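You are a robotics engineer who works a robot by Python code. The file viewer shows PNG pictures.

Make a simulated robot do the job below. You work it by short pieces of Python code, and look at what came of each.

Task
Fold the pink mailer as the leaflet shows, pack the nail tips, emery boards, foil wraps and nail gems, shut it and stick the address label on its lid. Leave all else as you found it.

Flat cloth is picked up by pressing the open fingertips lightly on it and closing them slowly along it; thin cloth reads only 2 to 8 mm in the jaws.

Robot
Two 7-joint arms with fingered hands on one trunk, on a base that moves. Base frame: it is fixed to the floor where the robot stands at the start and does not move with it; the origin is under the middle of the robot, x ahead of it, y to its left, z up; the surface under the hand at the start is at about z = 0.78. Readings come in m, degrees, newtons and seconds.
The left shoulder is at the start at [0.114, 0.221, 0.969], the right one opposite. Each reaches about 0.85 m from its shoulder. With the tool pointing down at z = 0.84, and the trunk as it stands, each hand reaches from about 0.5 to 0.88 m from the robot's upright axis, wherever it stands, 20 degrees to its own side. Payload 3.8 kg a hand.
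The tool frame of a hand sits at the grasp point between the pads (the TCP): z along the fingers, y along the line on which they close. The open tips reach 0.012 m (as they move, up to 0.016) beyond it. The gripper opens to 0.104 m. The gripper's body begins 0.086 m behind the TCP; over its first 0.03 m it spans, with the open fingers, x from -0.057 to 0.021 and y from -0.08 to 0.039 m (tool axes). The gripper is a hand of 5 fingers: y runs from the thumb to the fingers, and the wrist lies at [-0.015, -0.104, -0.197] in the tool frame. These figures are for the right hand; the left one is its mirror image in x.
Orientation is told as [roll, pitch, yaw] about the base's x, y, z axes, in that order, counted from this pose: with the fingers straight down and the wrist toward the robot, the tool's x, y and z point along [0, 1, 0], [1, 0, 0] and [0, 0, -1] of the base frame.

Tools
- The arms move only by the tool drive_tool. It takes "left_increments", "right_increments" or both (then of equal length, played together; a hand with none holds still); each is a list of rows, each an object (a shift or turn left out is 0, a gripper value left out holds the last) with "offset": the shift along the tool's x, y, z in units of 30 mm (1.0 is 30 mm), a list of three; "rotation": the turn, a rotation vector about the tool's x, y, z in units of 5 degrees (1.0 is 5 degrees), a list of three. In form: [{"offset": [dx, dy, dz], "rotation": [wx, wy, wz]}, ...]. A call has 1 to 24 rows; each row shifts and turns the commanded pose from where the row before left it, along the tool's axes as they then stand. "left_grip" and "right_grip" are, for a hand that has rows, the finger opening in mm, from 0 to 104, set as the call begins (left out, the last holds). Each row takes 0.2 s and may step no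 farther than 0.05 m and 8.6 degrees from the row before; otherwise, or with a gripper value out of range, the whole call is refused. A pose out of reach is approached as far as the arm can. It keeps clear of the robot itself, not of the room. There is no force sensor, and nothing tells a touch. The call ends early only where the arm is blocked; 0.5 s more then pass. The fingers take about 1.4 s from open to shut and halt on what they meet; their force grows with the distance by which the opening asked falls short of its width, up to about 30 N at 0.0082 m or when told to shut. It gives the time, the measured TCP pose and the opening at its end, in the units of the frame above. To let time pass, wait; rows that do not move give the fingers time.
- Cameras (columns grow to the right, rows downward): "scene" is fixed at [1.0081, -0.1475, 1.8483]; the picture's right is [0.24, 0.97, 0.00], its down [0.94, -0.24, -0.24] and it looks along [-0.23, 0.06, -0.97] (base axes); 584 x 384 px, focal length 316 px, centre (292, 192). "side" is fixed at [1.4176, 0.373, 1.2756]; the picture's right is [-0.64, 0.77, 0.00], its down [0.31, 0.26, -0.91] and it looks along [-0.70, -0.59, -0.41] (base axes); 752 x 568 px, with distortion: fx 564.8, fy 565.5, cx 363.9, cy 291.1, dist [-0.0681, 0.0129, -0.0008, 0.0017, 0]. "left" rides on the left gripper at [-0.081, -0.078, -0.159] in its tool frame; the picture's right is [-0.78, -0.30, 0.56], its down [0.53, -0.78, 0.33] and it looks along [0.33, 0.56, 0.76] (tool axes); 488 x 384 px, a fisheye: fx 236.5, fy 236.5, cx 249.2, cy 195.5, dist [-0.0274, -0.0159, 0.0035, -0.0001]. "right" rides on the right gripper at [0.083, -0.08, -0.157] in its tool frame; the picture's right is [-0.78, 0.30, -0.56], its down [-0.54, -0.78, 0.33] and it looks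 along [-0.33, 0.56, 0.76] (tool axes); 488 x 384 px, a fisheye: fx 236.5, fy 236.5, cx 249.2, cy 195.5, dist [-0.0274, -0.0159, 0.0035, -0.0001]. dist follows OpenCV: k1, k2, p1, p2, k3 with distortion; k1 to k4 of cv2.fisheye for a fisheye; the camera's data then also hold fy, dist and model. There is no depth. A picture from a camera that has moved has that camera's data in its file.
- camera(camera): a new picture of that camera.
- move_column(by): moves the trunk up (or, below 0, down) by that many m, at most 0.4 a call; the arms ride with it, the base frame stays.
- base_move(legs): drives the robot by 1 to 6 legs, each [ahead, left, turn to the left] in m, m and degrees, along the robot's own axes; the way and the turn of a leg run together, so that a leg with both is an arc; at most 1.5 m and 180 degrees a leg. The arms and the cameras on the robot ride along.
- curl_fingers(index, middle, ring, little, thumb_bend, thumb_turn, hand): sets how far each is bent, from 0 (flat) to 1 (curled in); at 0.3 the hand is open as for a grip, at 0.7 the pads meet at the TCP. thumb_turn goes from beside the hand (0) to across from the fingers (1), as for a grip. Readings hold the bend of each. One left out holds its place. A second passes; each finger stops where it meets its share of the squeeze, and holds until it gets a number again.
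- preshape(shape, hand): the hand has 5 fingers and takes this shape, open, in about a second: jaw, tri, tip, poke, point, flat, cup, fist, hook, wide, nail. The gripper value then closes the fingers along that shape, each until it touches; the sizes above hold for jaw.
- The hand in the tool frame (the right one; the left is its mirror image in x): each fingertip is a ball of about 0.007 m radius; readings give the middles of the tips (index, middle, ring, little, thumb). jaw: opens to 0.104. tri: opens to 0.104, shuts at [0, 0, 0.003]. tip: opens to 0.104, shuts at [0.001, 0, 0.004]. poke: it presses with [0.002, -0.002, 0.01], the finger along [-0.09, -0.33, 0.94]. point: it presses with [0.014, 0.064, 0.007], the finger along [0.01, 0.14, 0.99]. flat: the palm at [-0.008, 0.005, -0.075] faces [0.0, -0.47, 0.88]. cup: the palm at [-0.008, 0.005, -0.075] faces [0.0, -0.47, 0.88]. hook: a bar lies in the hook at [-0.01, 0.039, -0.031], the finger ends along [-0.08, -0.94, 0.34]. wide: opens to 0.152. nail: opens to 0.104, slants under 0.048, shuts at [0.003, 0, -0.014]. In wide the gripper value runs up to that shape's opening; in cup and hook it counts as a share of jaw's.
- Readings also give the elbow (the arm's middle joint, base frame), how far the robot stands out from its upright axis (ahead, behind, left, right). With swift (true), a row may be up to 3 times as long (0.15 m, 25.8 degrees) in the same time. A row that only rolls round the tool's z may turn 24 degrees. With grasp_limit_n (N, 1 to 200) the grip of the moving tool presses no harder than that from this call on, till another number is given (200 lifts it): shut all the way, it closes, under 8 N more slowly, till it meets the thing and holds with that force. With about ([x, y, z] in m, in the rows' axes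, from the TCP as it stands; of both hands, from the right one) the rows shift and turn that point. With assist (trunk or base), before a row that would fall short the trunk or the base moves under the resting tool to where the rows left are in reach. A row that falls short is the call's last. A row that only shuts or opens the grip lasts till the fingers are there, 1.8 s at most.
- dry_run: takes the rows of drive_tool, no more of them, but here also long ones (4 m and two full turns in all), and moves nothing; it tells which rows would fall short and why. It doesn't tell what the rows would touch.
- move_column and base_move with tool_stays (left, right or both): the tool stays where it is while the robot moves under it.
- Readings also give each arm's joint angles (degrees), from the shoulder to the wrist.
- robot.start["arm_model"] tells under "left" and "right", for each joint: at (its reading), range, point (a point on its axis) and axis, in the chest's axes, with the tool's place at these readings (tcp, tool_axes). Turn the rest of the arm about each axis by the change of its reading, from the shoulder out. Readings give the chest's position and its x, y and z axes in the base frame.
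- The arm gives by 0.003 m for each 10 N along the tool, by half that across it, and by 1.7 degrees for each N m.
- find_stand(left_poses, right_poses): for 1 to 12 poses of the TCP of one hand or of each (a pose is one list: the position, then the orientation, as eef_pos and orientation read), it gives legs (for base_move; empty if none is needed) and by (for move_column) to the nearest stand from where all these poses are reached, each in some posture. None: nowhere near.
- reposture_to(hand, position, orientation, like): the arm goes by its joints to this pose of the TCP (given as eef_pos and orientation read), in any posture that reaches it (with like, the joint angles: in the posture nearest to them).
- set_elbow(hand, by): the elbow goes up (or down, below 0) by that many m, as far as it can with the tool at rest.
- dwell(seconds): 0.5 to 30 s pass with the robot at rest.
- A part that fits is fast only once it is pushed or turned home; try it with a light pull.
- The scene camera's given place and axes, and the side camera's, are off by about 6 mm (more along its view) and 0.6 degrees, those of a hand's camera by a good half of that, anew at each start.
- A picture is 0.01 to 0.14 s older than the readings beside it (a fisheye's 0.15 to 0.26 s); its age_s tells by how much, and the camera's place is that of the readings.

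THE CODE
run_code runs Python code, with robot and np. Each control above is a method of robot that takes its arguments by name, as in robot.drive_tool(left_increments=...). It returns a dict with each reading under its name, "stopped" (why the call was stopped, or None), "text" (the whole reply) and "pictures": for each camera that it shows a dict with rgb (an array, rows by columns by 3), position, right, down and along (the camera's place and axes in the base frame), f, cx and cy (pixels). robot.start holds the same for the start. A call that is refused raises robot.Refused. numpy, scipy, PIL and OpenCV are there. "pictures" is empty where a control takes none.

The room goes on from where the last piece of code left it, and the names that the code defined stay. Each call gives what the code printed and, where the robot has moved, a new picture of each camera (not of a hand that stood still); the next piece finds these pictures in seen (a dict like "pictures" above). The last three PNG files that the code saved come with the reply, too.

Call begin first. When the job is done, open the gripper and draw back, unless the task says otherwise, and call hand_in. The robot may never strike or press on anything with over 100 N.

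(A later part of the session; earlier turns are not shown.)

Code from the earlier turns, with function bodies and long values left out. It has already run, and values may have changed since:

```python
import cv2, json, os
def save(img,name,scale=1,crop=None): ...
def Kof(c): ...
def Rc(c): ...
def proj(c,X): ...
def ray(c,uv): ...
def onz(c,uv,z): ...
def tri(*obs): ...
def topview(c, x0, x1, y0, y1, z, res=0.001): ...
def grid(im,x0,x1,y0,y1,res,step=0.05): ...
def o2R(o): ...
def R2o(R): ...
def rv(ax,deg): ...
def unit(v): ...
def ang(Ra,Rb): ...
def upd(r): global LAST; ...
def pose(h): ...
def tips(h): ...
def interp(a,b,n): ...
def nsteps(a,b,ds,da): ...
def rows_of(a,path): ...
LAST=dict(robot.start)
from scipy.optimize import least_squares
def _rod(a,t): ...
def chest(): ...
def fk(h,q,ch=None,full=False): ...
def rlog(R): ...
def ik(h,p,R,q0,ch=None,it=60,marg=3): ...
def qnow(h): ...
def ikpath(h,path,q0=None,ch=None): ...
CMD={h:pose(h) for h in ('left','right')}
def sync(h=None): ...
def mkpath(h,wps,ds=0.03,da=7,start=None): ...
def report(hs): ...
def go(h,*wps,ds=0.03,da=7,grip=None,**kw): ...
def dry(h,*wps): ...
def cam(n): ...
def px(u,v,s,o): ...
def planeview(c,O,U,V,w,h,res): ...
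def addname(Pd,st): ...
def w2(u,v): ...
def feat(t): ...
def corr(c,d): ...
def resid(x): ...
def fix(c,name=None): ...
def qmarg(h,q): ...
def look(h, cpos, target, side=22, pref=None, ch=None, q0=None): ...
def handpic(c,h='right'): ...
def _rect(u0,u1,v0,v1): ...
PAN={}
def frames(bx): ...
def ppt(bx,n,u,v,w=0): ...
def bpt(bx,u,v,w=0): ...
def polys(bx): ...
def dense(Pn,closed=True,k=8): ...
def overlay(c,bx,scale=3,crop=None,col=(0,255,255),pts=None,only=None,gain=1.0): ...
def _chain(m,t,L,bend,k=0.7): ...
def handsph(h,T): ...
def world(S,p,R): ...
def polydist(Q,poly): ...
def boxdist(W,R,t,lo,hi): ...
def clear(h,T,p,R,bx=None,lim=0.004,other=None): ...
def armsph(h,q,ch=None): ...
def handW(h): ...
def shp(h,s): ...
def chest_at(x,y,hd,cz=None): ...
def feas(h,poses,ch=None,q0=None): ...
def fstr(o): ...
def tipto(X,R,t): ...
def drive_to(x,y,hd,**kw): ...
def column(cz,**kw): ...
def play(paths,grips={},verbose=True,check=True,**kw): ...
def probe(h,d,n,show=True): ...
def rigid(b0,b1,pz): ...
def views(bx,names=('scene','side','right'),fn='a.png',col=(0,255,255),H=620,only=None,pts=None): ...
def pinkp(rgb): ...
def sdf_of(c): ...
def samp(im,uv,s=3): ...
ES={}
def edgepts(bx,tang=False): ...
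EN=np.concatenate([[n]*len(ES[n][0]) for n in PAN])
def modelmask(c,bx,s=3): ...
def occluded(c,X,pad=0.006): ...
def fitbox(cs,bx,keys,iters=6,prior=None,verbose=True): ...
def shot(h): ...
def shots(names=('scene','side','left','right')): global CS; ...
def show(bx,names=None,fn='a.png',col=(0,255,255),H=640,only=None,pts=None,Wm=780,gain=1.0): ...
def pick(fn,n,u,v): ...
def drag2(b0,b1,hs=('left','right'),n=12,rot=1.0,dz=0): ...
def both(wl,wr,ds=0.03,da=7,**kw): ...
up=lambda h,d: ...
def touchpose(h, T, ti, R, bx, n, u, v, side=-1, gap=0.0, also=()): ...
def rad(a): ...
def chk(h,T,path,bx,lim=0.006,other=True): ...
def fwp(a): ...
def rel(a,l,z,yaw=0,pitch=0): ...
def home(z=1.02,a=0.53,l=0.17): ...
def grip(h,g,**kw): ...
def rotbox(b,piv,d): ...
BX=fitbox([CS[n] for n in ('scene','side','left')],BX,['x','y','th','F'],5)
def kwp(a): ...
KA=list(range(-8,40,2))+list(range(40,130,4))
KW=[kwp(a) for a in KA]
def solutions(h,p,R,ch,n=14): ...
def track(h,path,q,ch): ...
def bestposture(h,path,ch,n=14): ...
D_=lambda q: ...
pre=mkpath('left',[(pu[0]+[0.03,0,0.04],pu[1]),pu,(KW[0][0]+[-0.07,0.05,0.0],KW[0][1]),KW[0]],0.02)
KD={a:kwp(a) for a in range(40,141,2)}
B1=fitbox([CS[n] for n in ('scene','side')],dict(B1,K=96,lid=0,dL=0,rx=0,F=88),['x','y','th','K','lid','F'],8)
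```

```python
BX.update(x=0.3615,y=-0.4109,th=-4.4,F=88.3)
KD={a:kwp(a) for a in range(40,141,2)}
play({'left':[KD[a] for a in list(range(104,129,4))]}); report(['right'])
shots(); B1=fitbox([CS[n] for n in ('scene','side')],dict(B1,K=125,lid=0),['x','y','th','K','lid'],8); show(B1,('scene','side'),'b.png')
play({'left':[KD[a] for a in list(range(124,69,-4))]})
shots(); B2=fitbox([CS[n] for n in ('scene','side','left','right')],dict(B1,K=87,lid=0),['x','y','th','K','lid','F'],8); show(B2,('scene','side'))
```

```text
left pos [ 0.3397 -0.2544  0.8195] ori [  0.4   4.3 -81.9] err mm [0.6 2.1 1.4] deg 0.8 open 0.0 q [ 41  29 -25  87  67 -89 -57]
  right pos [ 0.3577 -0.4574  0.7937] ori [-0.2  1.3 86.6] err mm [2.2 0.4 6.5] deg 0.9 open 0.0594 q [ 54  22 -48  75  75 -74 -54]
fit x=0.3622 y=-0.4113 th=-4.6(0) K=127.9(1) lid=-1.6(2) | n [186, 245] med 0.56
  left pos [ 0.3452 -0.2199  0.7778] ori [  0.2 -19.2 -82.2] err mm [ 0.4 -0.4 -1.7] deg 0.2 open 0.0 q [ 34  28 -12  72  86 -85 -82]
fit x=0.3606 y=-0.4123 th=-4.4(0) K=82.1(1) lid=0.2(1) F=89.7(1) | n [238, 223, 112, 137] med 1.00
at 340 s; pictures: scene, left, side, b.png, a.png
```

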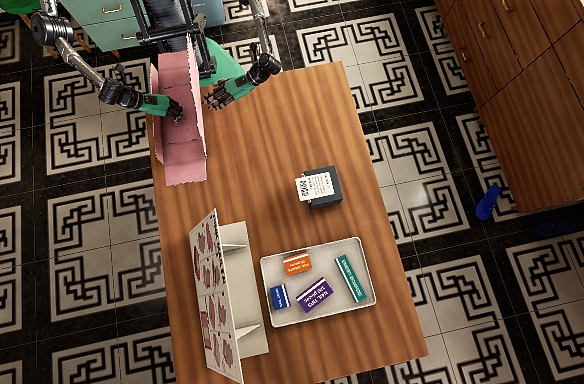

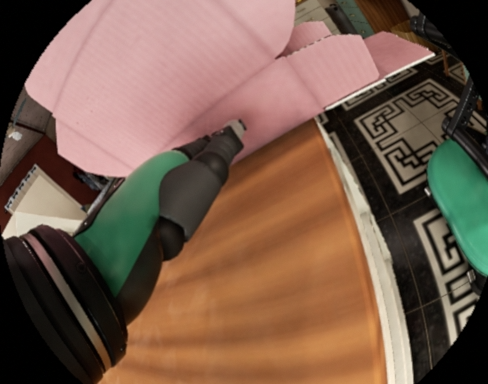

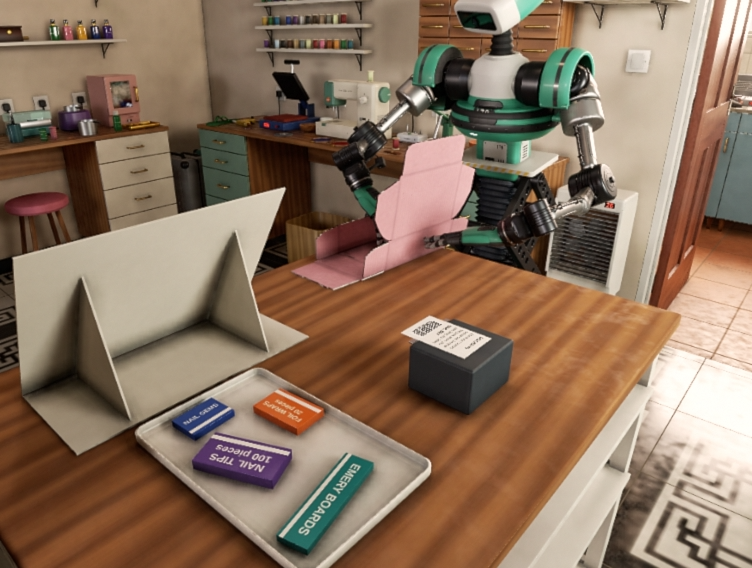

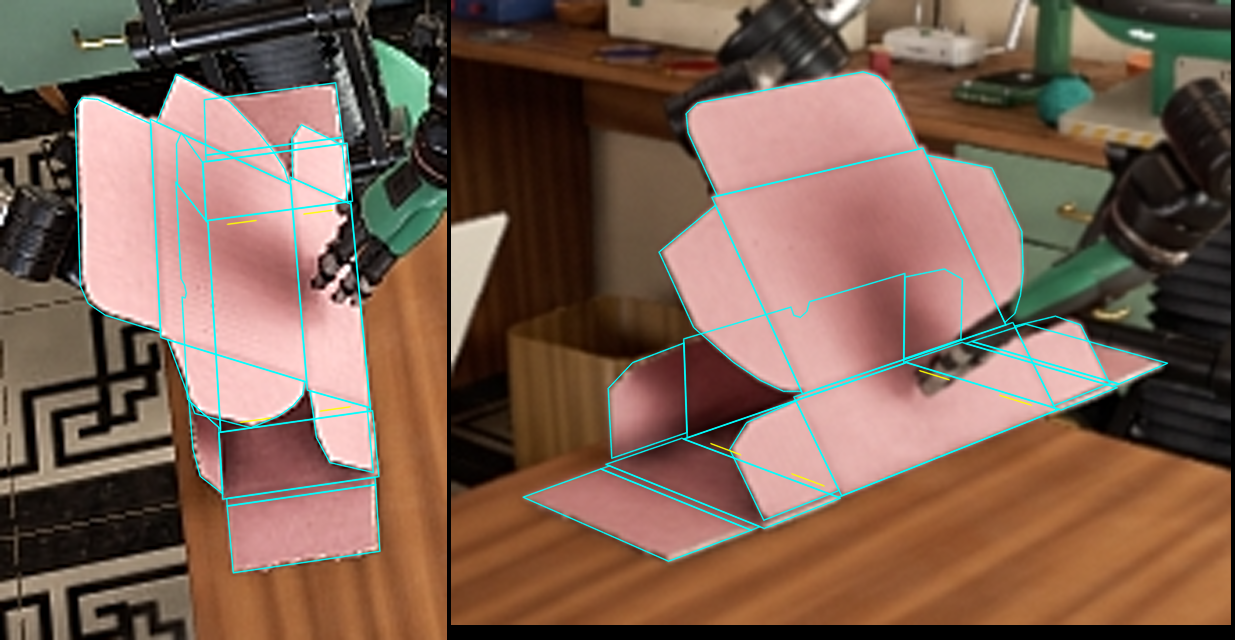

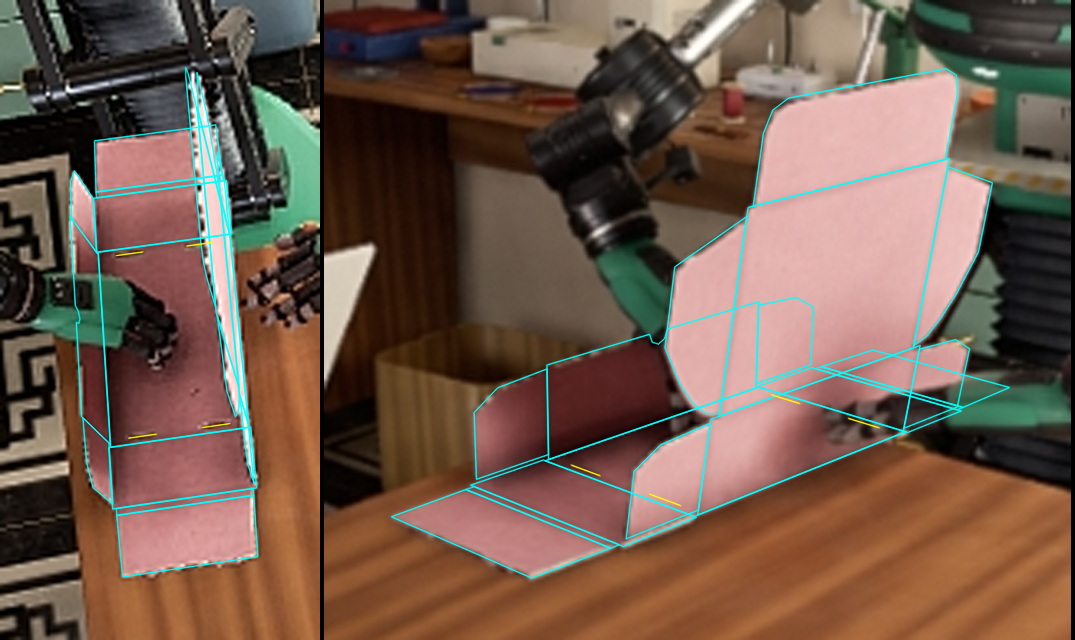

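```python
play({'left':[KD[a] for a in list(range(76,137,4))]}); report(['right'])
upd(robot.dwell(seconds=1.0))
shots(('scene','side')); B1=fitbox([CS[n] for n in ('scene','side')],dict(B1,K=135,lid=-5),['x','y','th','K','lid'],8)
play({'left':[KD[a] for a in list(range(132,69,-2))]})
upd(robot.dwell(seconds=1.0))
shots(); B2=fitbox([CS[n] for n in ('scene','side','left','right')],dict(B1,K=87,lid=0),['x','y','th','K','lid','F'],8); show(B2,('scene','side'))
```

```text
left pos [ 0.3399 -0.2589  0.815 ] ori [  0.3   4.1 -81.7] err mm [1.3 3.8 0.9] deg 1.0 open 0.0 q [ 41  28 -26  87  66 -89 -56]
  right pos [ 0.3576 -0.4574  0.7936] ori [ 0.   1.2 86.5] err mm [2.1 0.4 6.4] deg 1.0 open 0.0591 q [ 54  23 -48  75  75 -74 -54]
fit x=0.3629 y=-0.4116 th=-4.6(0) K=131.6(1) lid=-5.2(2) | n [183, 243] med 0.63
  left pos [ 0.346  -0.2183  0.7752] ori [ -0.2 -20.  -82. ] err mm [ 0.9  0.2 -2.1] deg 0.2 open 0.0 q [ 34  28 -12  70  86 -85 -83]
fit x=0.3608 y=-0.4115 th=-4.3(0) K=101.0(1) lid=-3.7(1) F=88.8(1) | n [227, 224, 123, 130] med 0.77
at 353 s; pictures: scene, side, a.png
```

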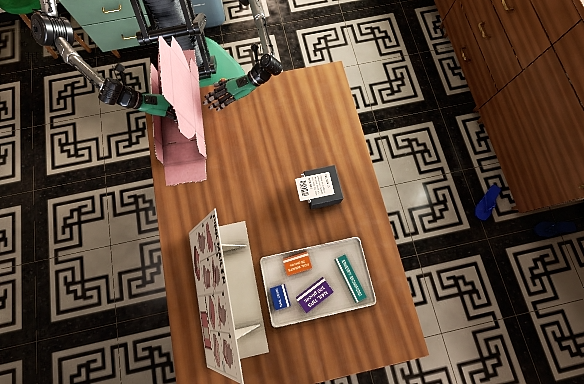

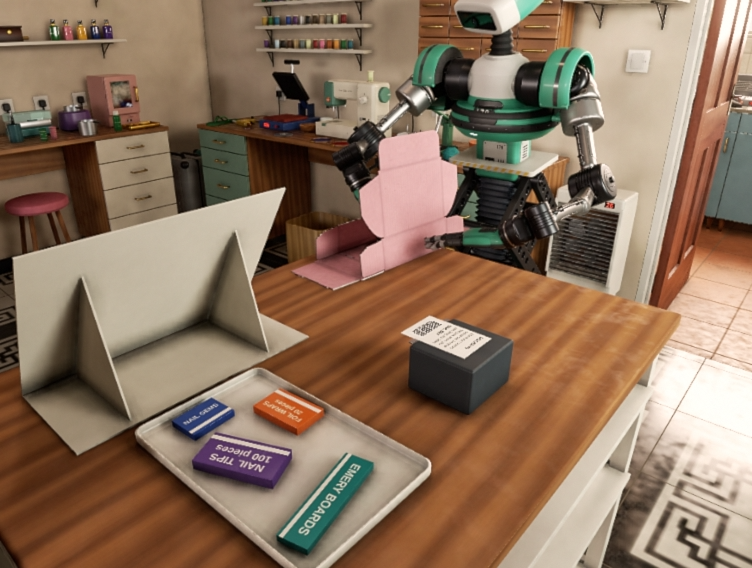

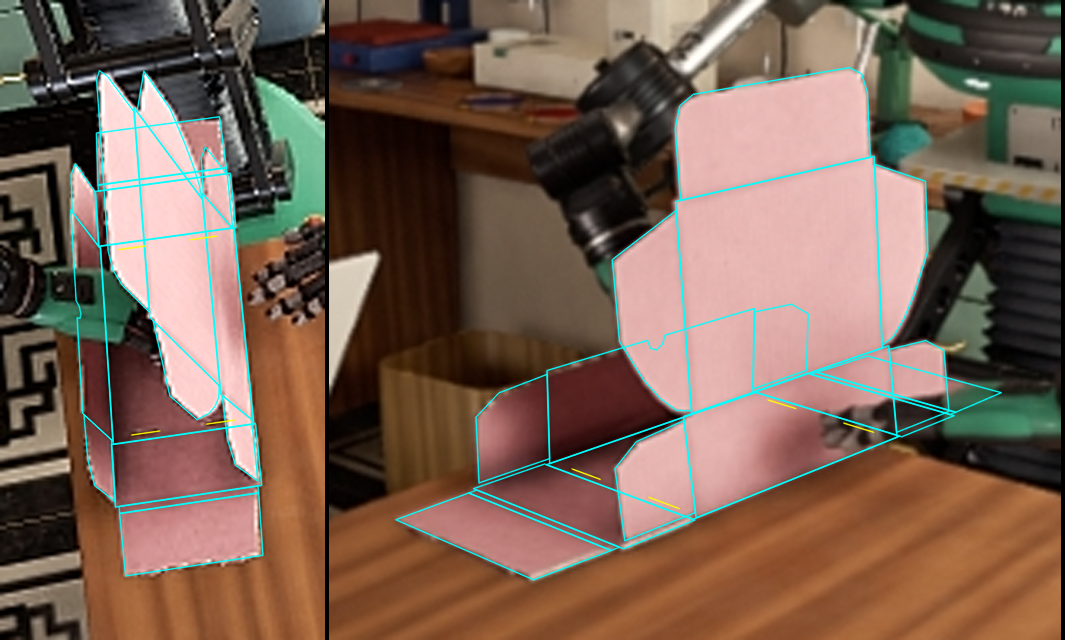

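```python
BX=dict(B2)
go('left',(CMD['left'][0]+[-0.02,0.05,0.04],None),([0.25,-0.08,0.93],o2R([0,5,-60])))
go('right',up('right',0.016),ds=0.006)
upd(robot.dwell(seconds=3))
shots(); BX=fitbox([CS[n] for n in ('scene','side','left')],BX,['x','y','th','K','lid','F'],6)
Rh=o2R([0,0,90+BX['th']]); w=(bpt(BX,0.0,-0.077,0.021),Rh)
go('right',w,ds=0.008)
shots(); BX=fitbox([CS[n] for n in ('scene','side','left')],BX,['x','y','th','K','lid','F'],6)
grip('right',0,grasp_limit_n=20)
B1=dict(BX,x=0.3667,y=-0.4406,th=-46.2)
def carry(h,b0,b1,n=24,dz=0.0):
    a=CMD[h]; path=[]
    for s in np.arange(1,n+1)/n:
        p,R=rigid(b0,{k:b0[k]+(b1[k]-b0[k])*s for k in ('x','y','th')},a); path.append((p+[0,0,dz],R))
    play({h:path})
Bm={k:(BX[k]+B1[k])/2 for k in ('x','y','th')}
carry('right',BX,Bm,14)
shots(); Bm=fitbox([CS[n] for n in ('scene','side','left')],dict(BX,**Bm),['x','y','th','K','lid','F'],8); show(Bm,('scene','left'))
```

```text
left pos [ 0.2511 -0.0808  0.9289] ori [  0.2   5.2 -60.2] err mm [ 1.1 -0.8 -1.1] deg 0.4 open 0.0 q [ 17  56   8 110  84 -93 -40]
  right pos [ 0.3548 -0.4578  0.804 ] ori [ 0.   2.  86.8] err mm [-0.7 -0.   0.8] deg 0.3 open 0.063 q [ 55  23 -48  77  74 -76 -52]
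fit x=0.3595 y=-0.4101 th=-4.2(0) K=96.2(1) lid=5.0(1) F=86.2(1) | n [220, 264, 187] med 0.88
  right pos [ 0.3538 -0.4871  0.802 ] ori [-0.1  0.1 85.6] err mm [ 0.  -0.3 -1. ] deg 0.2 open 0.0634 q [ 52  27 -46  79  77 -75 -54]
fit x=0.3587 y=-0.4099 th=-4.3(0) K=95.5(1) lid=5.8(1) F=86.1(1) | n [222, 263, 187] med 0.92
right opening 0.0003 [[0.0065, 0.005, 0.0041], [-0.0104, 0.0048, 0.0042], [-0.0277, 0.0039, 0.0012], [-0.0416, 0.006, -0.0123], [-0.0001, -0.0121, 0.003]]
  right pos [ 0.3312 -0.4967  0.8031] ori [ 0.  -0.2 65.1] err mm [ 0.6 -1.4  0.1] deg 0.3 open 0.0 q [ 43  35 -43  96  65 -67 -28]
fit x=0.3713 y=-0.4260 th=-30.3(0) K=92.5(1) lid=5.8(2) F=81.0(1) | n [212, 256, 242] med 0.88
at 367 s; pictures: scene, right, left, side, a.png
```

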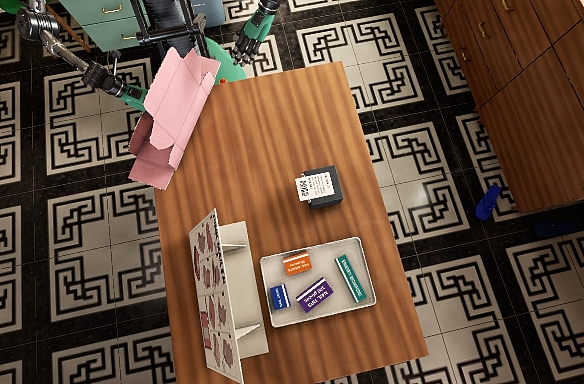

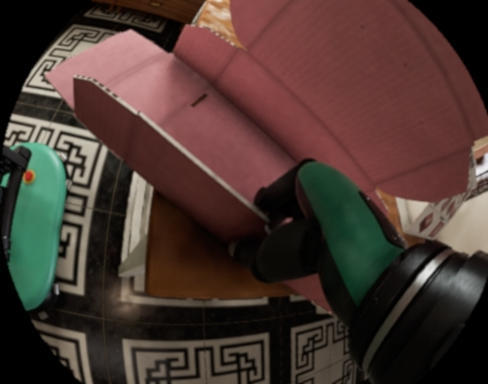

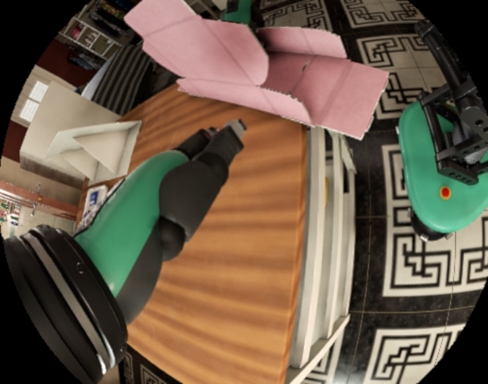

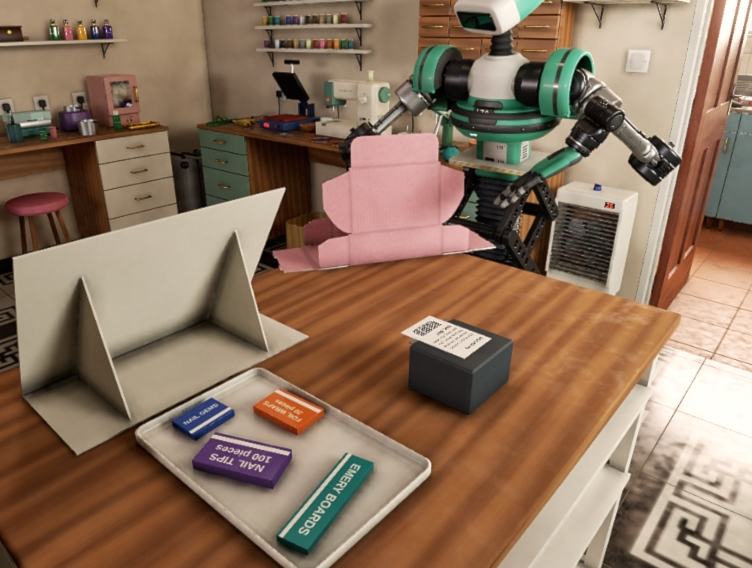

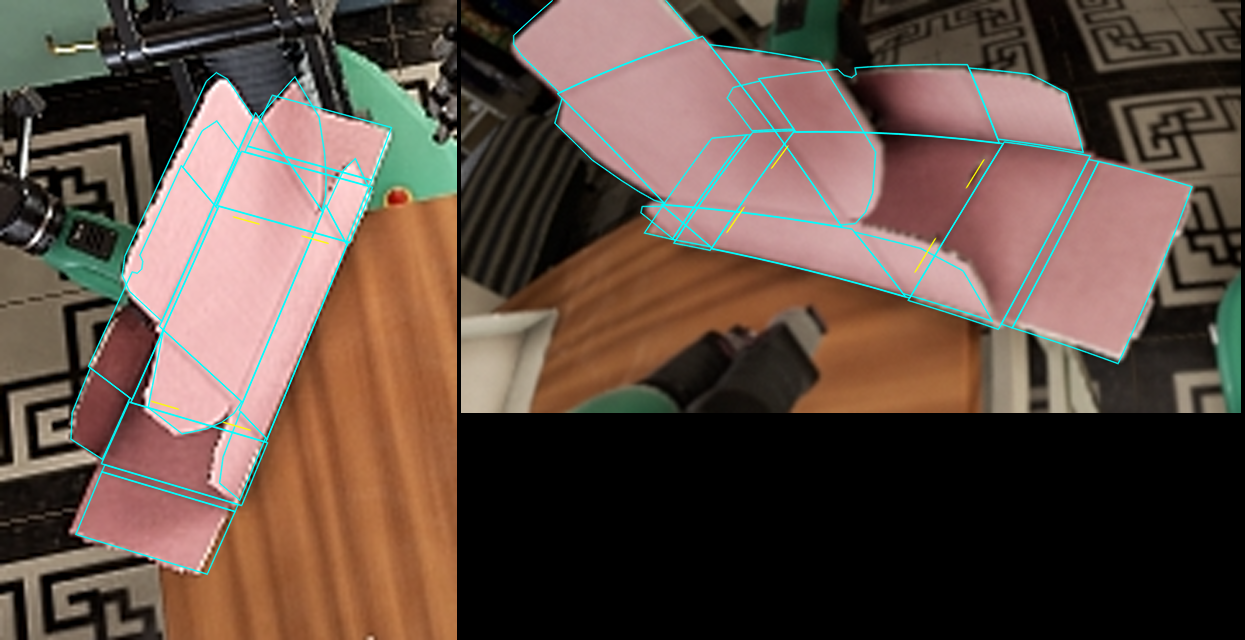

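```python
carry('right',Bm,B1,12)
grip('right',50,grasp_limit_n=200)
go('right',(CMD['right'][0]+[-0.01,-0.01,0.10],None),ds=0.015)
shots(); BX=fitbox(list(CS.values()),dict(BX,x=B1['x'],y=B1['y'],th=B1['th'],K=98,lid=0),['x','y','th','K','lid','F'],8); show(BX,('scene','side')); show(BX,('left','right'),'b.png')
```

```text
right pos [ 0.3085 -0.4968  0.8027] ori [ 0.2 -0.1 49.1] err mm [-0.1 -0.7 -0.3] deg 0.3 open 0.0 q [ 37  38 -42 108  50 -65  -4]
right opening 0.0496 [[0.0056, 0.0322, 0.0041], [-0.0112, 0.0317, 0.0035], [-0.0292, 0.0311, -0.0008], [-0.043, 0.0347, -0.0122], [0.0002, -0.0323, 0.0036]]
  right pos [ 0.2991 -0.5065  0.9034] ori [ 0.1 -0.1 49. ] err mm [ 0.5 -0.4  0.4] deg 0.2 open 0.0496 q [ 44  40 -37 116  57 -78   1]
fit x=0.3667 y=-0.4432 th=-46.8(0) K=93.9(1) lid=3.0(1) F=83.7(0) | n [211, 223, 255, 193] med 1.03
at 373 s; pictures: scene, right, side, a.png, b.png
```

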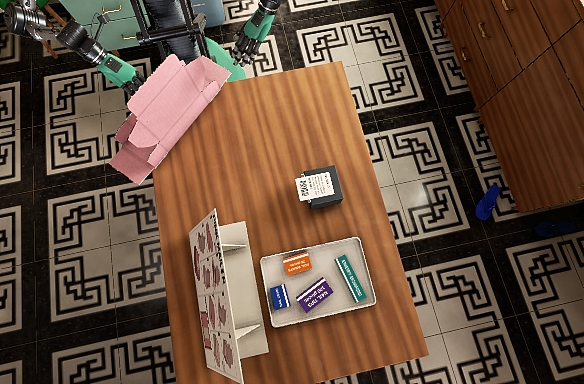

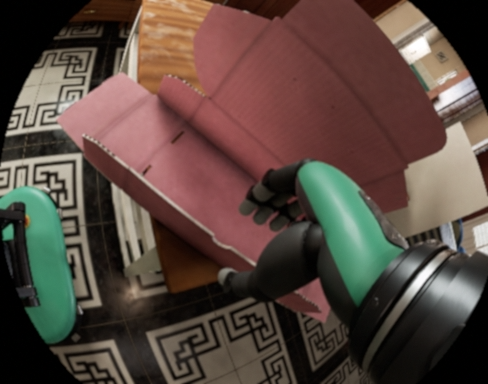

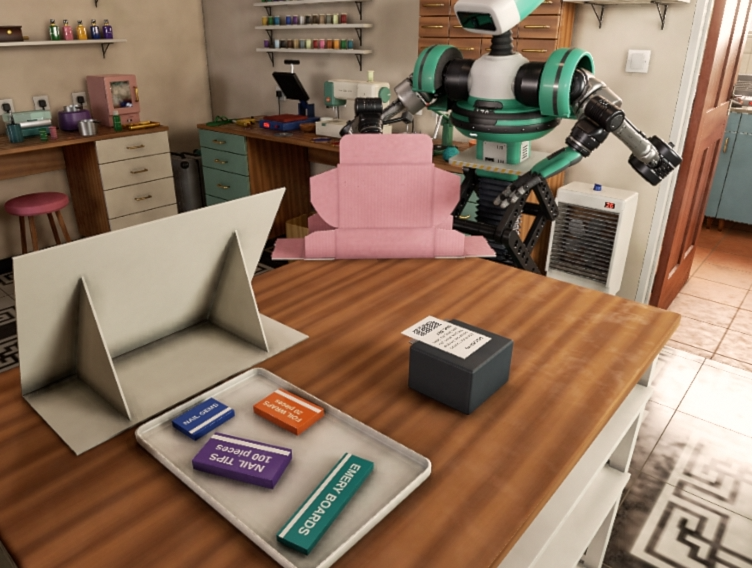

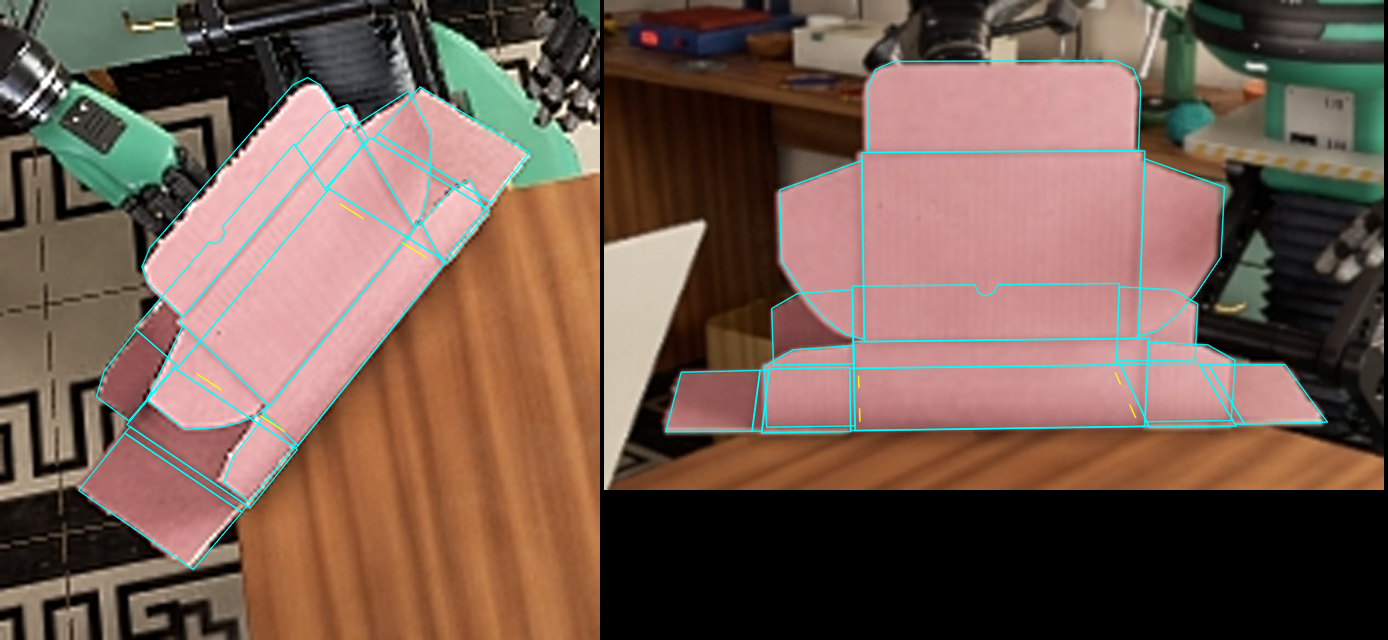

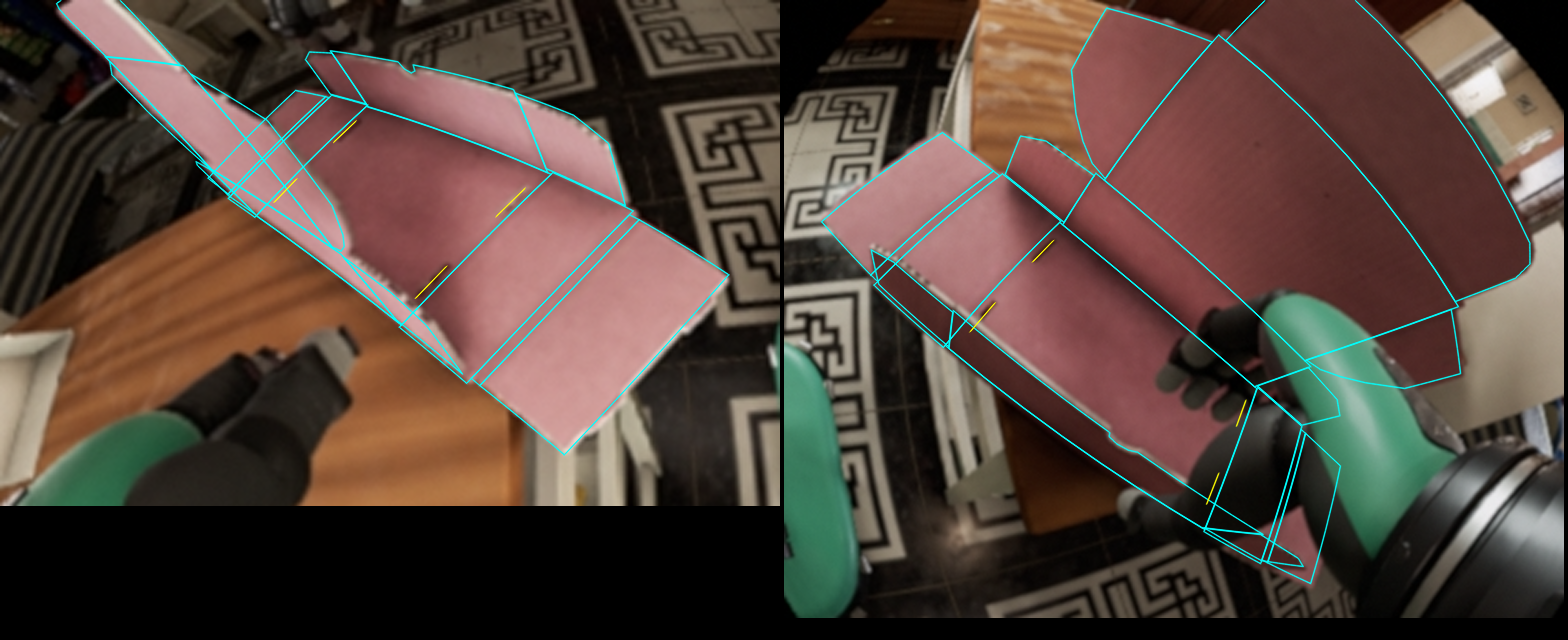

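```python
go('right',([0.24,-0.58,1.0],o2R([0,0,20])))
go('left',([0.20,-0.15,1.0],o2R([0,0,-30])))
r=upd(robot.move_column(by=0.12)); sync(); print(LAST['chest position'])
home(z=1.16,a=0.47,l=0.2)
drive_to(-0.16,-0.92,0); drive_to(-0.16,-0.92,43.2); drive_to(-0.055,-0.895,43.2)
column(1.17)
shots(); BX=fitbox(list(CS.values()),BX,['x','y','th','K','lid','F'],6); show(BX,('left','right'),'b.png')
```

```text
right pos [ 0.2402 -0.5804  1.0004] ori [-0.1 -0.2 20. ] err mm [ 0.2 -0.4  0.4] deg 0.2 open 0.0496 q [ 44  53 -23 138  57 -95  36]
  left pos [ 0.2012 -0.1506  0.9968] ori [  0.3   0.  -29.7] err mm [ 1.2 -0.6 -3.2] deg 0.4 open 0.0 q [  7  54  22 139  73 -93   5]
[-0.1993, -0.4183, 1.2796]
  left pos [ 0.2856 -0.2146  1.1615] ori [ 0.  -0.3 -9.7] err mm [ 1.  -0.1  1.5] deg 0.3 open 0.0 q [ 50  48 -26 122  54 -98  34]
  right pos [ 0.2854 -0.6132  1.1624] ori [ 0.1  0.2 10. ] err mm [-0.6  1.3  2.4] deg 0.3 open 0.0496 q [ 51  48 -27 122  54 -99  35]
base [-0.1523, -0.9206, 0.3] None
base [-0.1623, -0.9209, 43.7] None
base [-0.055, -0.8923, 43.5] None
chest [-0.0508, -0.8923, 1.1691] None
fit x=0.3644 y=-0.4459 th=-47.2(0) K=96.1(0) lid=-1.0(1) F=90.6(1) | n [214, 228, 259, 264] med 1.12
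at 390 s; pictures: scene, right, left, side, b.png
```

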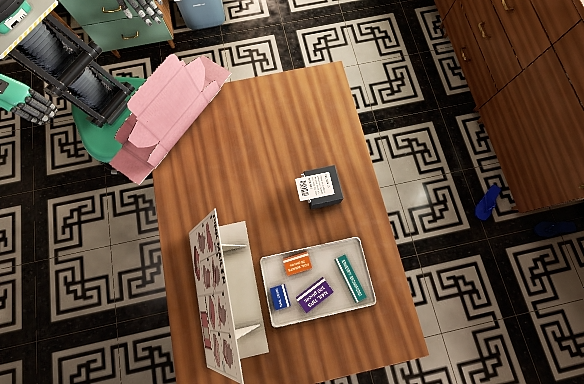

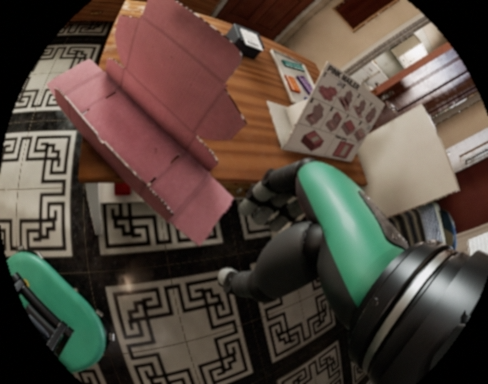

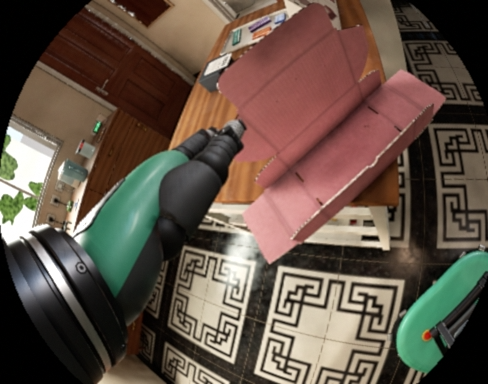

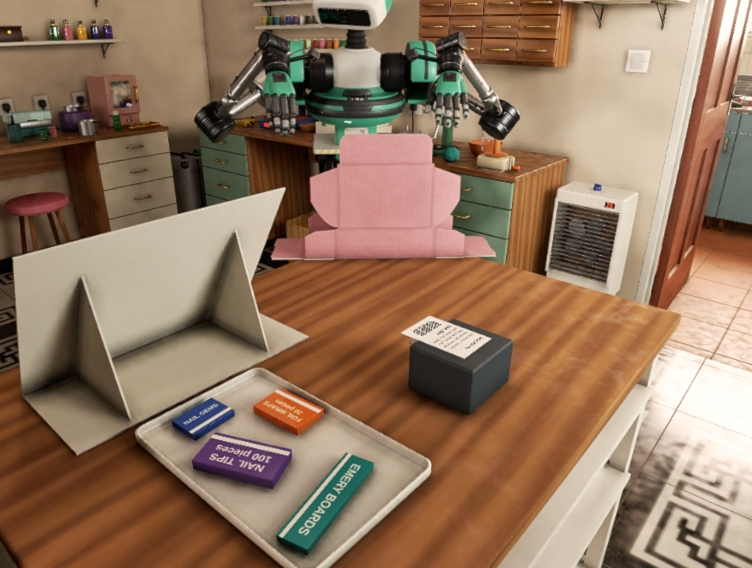

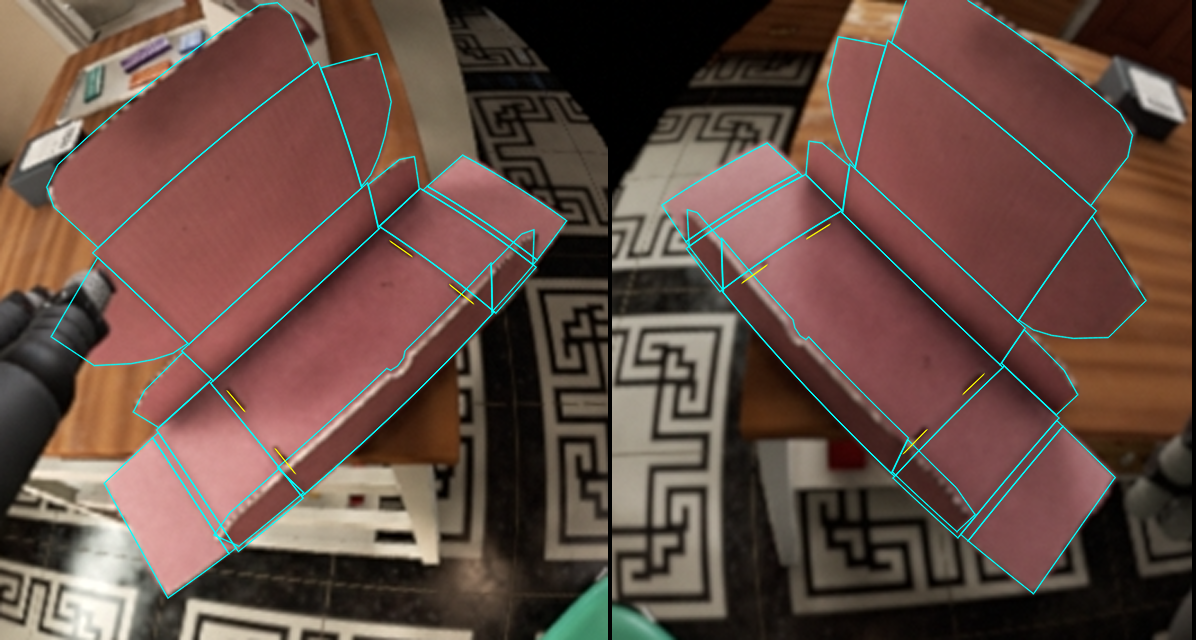

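```python
lib5=r'''
def _isfree(n,p):
    u,v=abs(p[0]),p[1]; e=1e-4
    if n=='base': return False
    if n=='F': return v<-0.13 and u<0.118
    if n=='K': return False
    if n=='lid': return False
    if n=='T': return v>0.298+e
    if n[0]=='e': return u>0.1185+e
    if n[0]=='s': return abs(v)>0.078-e
    if n[0]=='b': return False
    if n[0]=='i': return u>0.202+e
    if n[0]=='d': return u>0.110+e
FREE=np.concatenate([[_isfree(n,p) for p in ES[n][0]] for n in PAN])
def _outn(n):
    Pn=np.array(PAN[n][3]); A=(Pn[:,0]*np.roll(Pn[:,1],-1)-Pn[:,1]*np.roll(Pn[:,0],-1)).sum(); t=ES[n][1]; return np.sign(A)*np.c_[t[:,1],-t[:,0],0*t[:,0]]
ON={n:_outn(n) for n in PAN}
def selfocc(c,X,bx):
    o=c['position']; occ=np.zeros(len(X),bool)
    for n,(R,t) in frames(bx).items():
        oo=(o-t)@R; Q=(X-t)@R; s=oo[2]/(oo[2]-Q[:,2]+1e-12); H=oo+(Q-oo)*s[:,None]; H[:,2]=0
        occ|=(s>0)&((1-s)*np.linalg.norm(X-o,axis=1)>0.004)&(polydist(H,PAN[n][3])<0.002)&(EN!=n)
    return occ
def whitemap(c):
    if 'wh' not in c:
        f=cv2.GaussianBlur(c['rgb'].astype(np.float32),(0,0),0.5); c['wh']=f[...,1]-0.62*f[...,0]; c['pk']=pinkp(c['rgb'])
    return c['wh']
def whiteobs(c,bx,wmm):
    X,Tg=edgepts(bx,True); T=frames(bx); No=np.vstack([ON[n]@T[n][0].T for n in PAN]); d=c['position']-X; L=np.linalg.norm(d,axis=1)
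    ok=FREE&((No*d).sum(1)/L>0.3)&~occluded(c,X)&~selfocc(c,X,bx); out=[]; wh=whitemap(c)
    uv=proj(c,X); tt=proj(c,X+Tg*0.001)-uv
    for i in np.where(ok)[0]:
        if np.linalg.norm(tt[i])<0.08: continue
        t=tt[i]/np.linalg.norm(tt[i]); nr=np.array([-t[1],t[0]]); w=max(3,wmm*0.001*c['f']/L[i]); s=np.arange(-w-3,w+3.01,0.5); ext=max(1,0.004*c['f']/L[i])
        pr=np.mean([samp(wh,uv[i]+s[:,None]*nr+k*t,1) for k in np.linspace(-ext,ext,5)],0); pk=samp(c['pk'],uv[i]+s[:,None]*nr,1)
        j=6+np.argmax(pr[6:-6]); hw=int(max(6,2*0.004*c['f']/L[i])); a=max(0,j-hw); b=min(len(s)-1,j+hw); base=max(pr[a],pr[b])
        if pr[j]-base<7 or min(pk[a],pk[b])<0.1: continue
        ww=np.maximum(pr[a:b+1]-(base+pr[j])/2,0); out.append((i,uv[i]+nr*(ww@s[a:b+1]/ww.sum()),nr))
    return out
def fitbox(cs,bx,keys,iters=6,prior=None,verbose=True,extra=()):
    bx=dict(bx); sc=np.array([0.001 if k in 'xyz' else (0.3 if k in('th','rx','ry') else 1.0) for k in keys]); x00=np.array([bx.get(k,0) for k in keys],float)
    pr=np.array([(prior or {}).get(k,40) for k in keys],float)
    for it in range(iters):
        X=edgepts(bx); sel=[]; wo=[]
        for c in cs:
            m=modelmask(c,bx); din=cv2.distanceTransform(m,cv2.DIST_L2,3); uv=proj(c,X)
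            sel.append((samp(din,uv)<2.2)&~occluded(c,X))
            o=whiteobs(c,bx,[16,14,10,8,6,5,5,5,5,5][it]) if c.get('model')=='fisheye' else []
            wo.append((np.array([a[0] for a in o],int),np.array([a[1] for a in o]).reshape(-1,2),np.array([a[2] for a in o]).reshape(-1,2)))
        x0=np.array([bx.get(k,0) for k in keys],float)
        wt=[min(1,(np.linalg.norm(c['position']-bpt(bx,0,0))/c['f']/0.0015)**0.7) for c in cs]
        def f(x):
            b=dict(bx); b.update(zip(keys,x0+x*sc)); X=edgepts(b)
            return np.concatenate([w*samp(sdf_of(c),proj(c,X[s])) for c,s,w in zip(cs,sel,wt)]+[1.3*w*((proj(c,X[o[0]])-o[1])*o[2]).sum(1) for c,o,w in zip(cs,wo,wt) if len(o[0])]+[(x0+x*sc-x00)/sc/pr]+[np.repeat(proj(c,ppt(b,n,u,v))[0]-uv,8)*0.7 for (c,uv),n,u,v in extra])
        r=least_squares(lambda x:f(x-100),np.full(len(keys),100.),loss='cauchy',f_scale=[6,4,2.5,1.5,1,1,1,1,1,1][it],diff_step=0.003,max_nfev=8)
        bx.update(zip(keys,[float(v) for v in x0+(r.x-100)*sc]))
    sd=np.sqrt(np.diag(np.linalg.pinv(r.jac.T@r.jac)))*sc*1.5
    if verbose: print('fit',' '.join(('%s=%.4f'%(k,bx[k]) if k in 'xyz' else '%s=%.1f(%.0f)'%(k,bx[k],s)) for k,s in zip(keys,sd)),'| n',[int(s.sum()) for s in sel],[len(o[0]) for o in wo],'med %.2f'%np.median(np.abs(r.fun)))
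    return bx
def Rb(yaw=0,pitch=0,roll=0,bx=None): return o2R([roll,pitch,(bx or BX)['th']+90+yaw])
def inb(X,bx=None):
    R,t=frames(bx or BX)['base']; return (np.array(X)-t)@R
'''
exec(lib5)
BX=fitbox(list(CS.values()),BX,['x','y','th','K','lid','F'],6); show(BX,('left','right'),'b.png')
fitbox(list(CS.values()),BX,['x','y','z','th','K','lid','F','T','dL','dR','eFL','eFR','eKL','eKR','sL','sR'],6)
upd(robot.preshape(shape='point',hand='right')); upd(robot.curl_fingers(index=0.08,hand='right')); upd(robot.dwell(seconds=1)); print(LAST['right_fingertips'],LAST['right_bend'])
```

```text
fit x=0.3641 y=-0.4455 th=-47.3(0) K=95.8(0) lid=-0.7(1) F=86.7(0) | n [210, 223, 260, 269] [0, 0, 51, 44] med 1.04
fit x=0.3650 y=-0.4459 z=0.7793 th=-47.2(0) K=94.0(1) lid=1.4(1) F=87.3(0) T=-1.9(2) dL=2.9(1) dR=0.6(1) eFL=0.8(1) eFR=0.0(1) eKL=-0.1(1) eKR=0.7(1) sL=2.0(0) sR=1.3(1) | n [210, 224, 258, 268] [0, 0, 52, 44] med 0.80
[[0.0104, 0.0873, -0.0155], [-0.009, -0.0068, -0.0573], [-0.0252, -0.0087, -0.062], [-0.0375, -0.0105, -0.065], [0.019, 0.0311, -0.0257]] [0.09, 1.0, 1.0, 0.98, 1.0, 0.87]
at 394 s; pictures: scene, right, side, b.png
```

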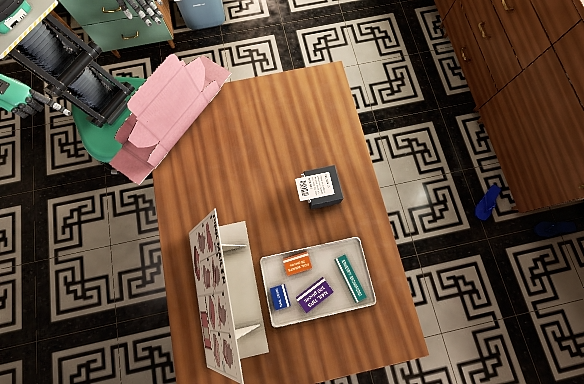

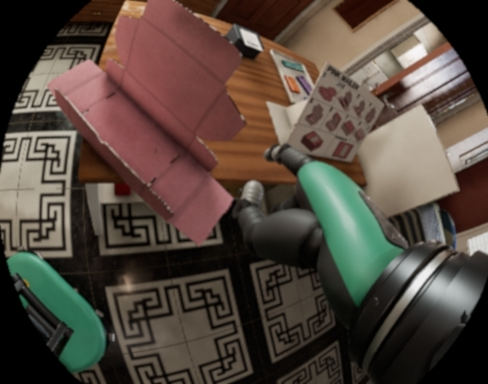

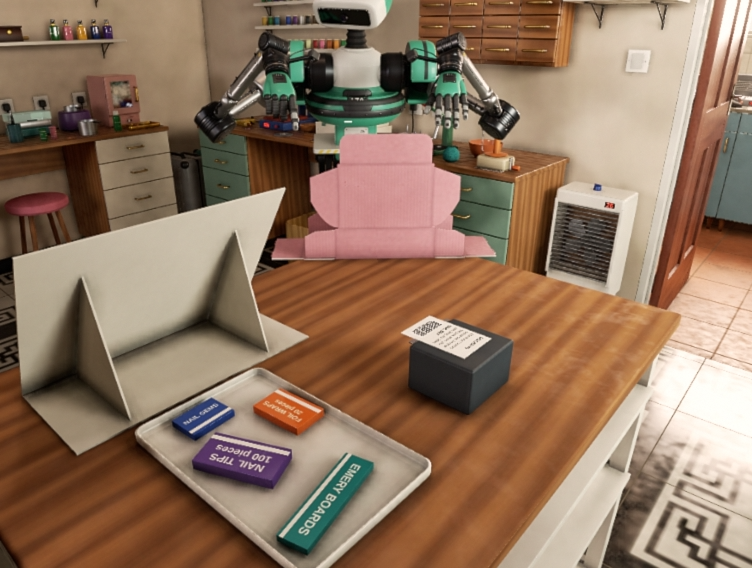

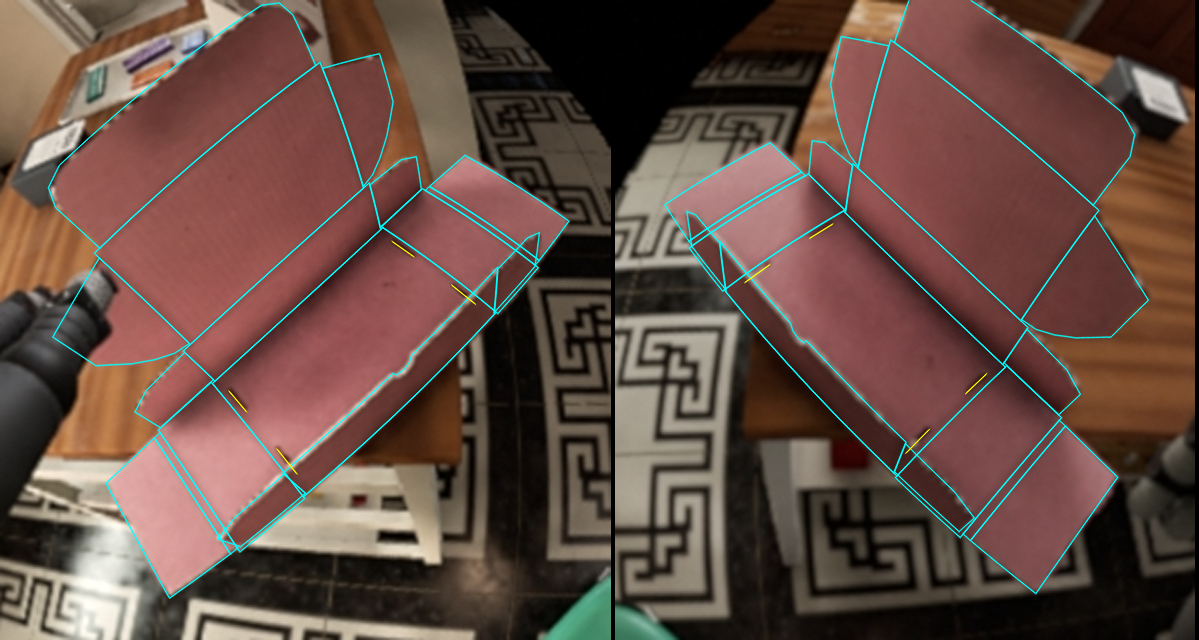

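```python
BX['z']=0.781
TP={'right':np.array(LAST['right_fingertips'])}; TP['left']=TP['right']*[-1,1,1]
upd(robot.preshape(shape='jaw',hand='left')); grip('left',88)
def holdpose(h,u,v,yaw,bx=None,pitch=0):
    T=np.array(LAST[h+'_fingertips']); R=Rb(yaw,pitch,bx=bx)
    if pitch==0: R=R@rv([1,0,0],-np.degrees((T[:2,2].mean()-T[4,2])/(T[0,1]-T[4,1])))
    p=bpt(bx or BX,u,v); p[2]=0.790-(R@T[:2].T)[2].mean(); return p,R
def hold(h,w,press=0.008,via=0.12,go_=True):
    pth=mkpath(h,[(w[0]+[0,0,via],w[1]),(w[0]+[0,0,0.008],w[1])],0.02); chk(h,LAST[h+'_fingertips'],pth,BX,0.007)
    if go_: play({h:pth}); go(h,(w[0]-[0,0,press],w[1]),ds=0.006)
w=holdpose('left',-0.02,-0.008,-70); hold('left',w,go_=False)
Rr=Rb(45,5)
def kback(a): return touchpose('right',TP['right'],0,Rr,dict(BX,K=a),'K',0.09,0.13,side=1)
pth=mkpath('right',[(kback(106)[0]+[0,0,0.08],Rr),kback(106)],0.02); chk('right',TP['right'],pth,BX,0.01)
seq=[100,95,90,85,80,75]; chk('right',TP['right'],[kback(a) for a in seq],[dict(BX,K=a) for a in seq],0.01)
```

```text
left opening 0.0859 [[-0.0063, 0.044, 0.0043], [0.0108, 0.0492, 0.0041], [0.0278, 0.0515, -0.0002], [0.043, 0.0505, -0.0164], [-0.0005, -0.0399, 0.0051]]
left 19 clear {'lid': ('little1', 0.4, 12), 'T': ('palm', 4.0, 12)} ik 0.0000 marg 20
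right 16 clear {'lid': ('index3', 2.0, 11), 'dR': ('little1', 6.1, 11), 'K': ('index3', 7.4, 14)} ik 0.0000 marg 20
right 6 clear {'K': ('index3', 0.0, 0), 'lid': ('index2', 2.4, 0), 'dR': ('palm', -2.4, 0)} ik 0.0000 marg 47
at 396 s; pictures: scene, left, side
```

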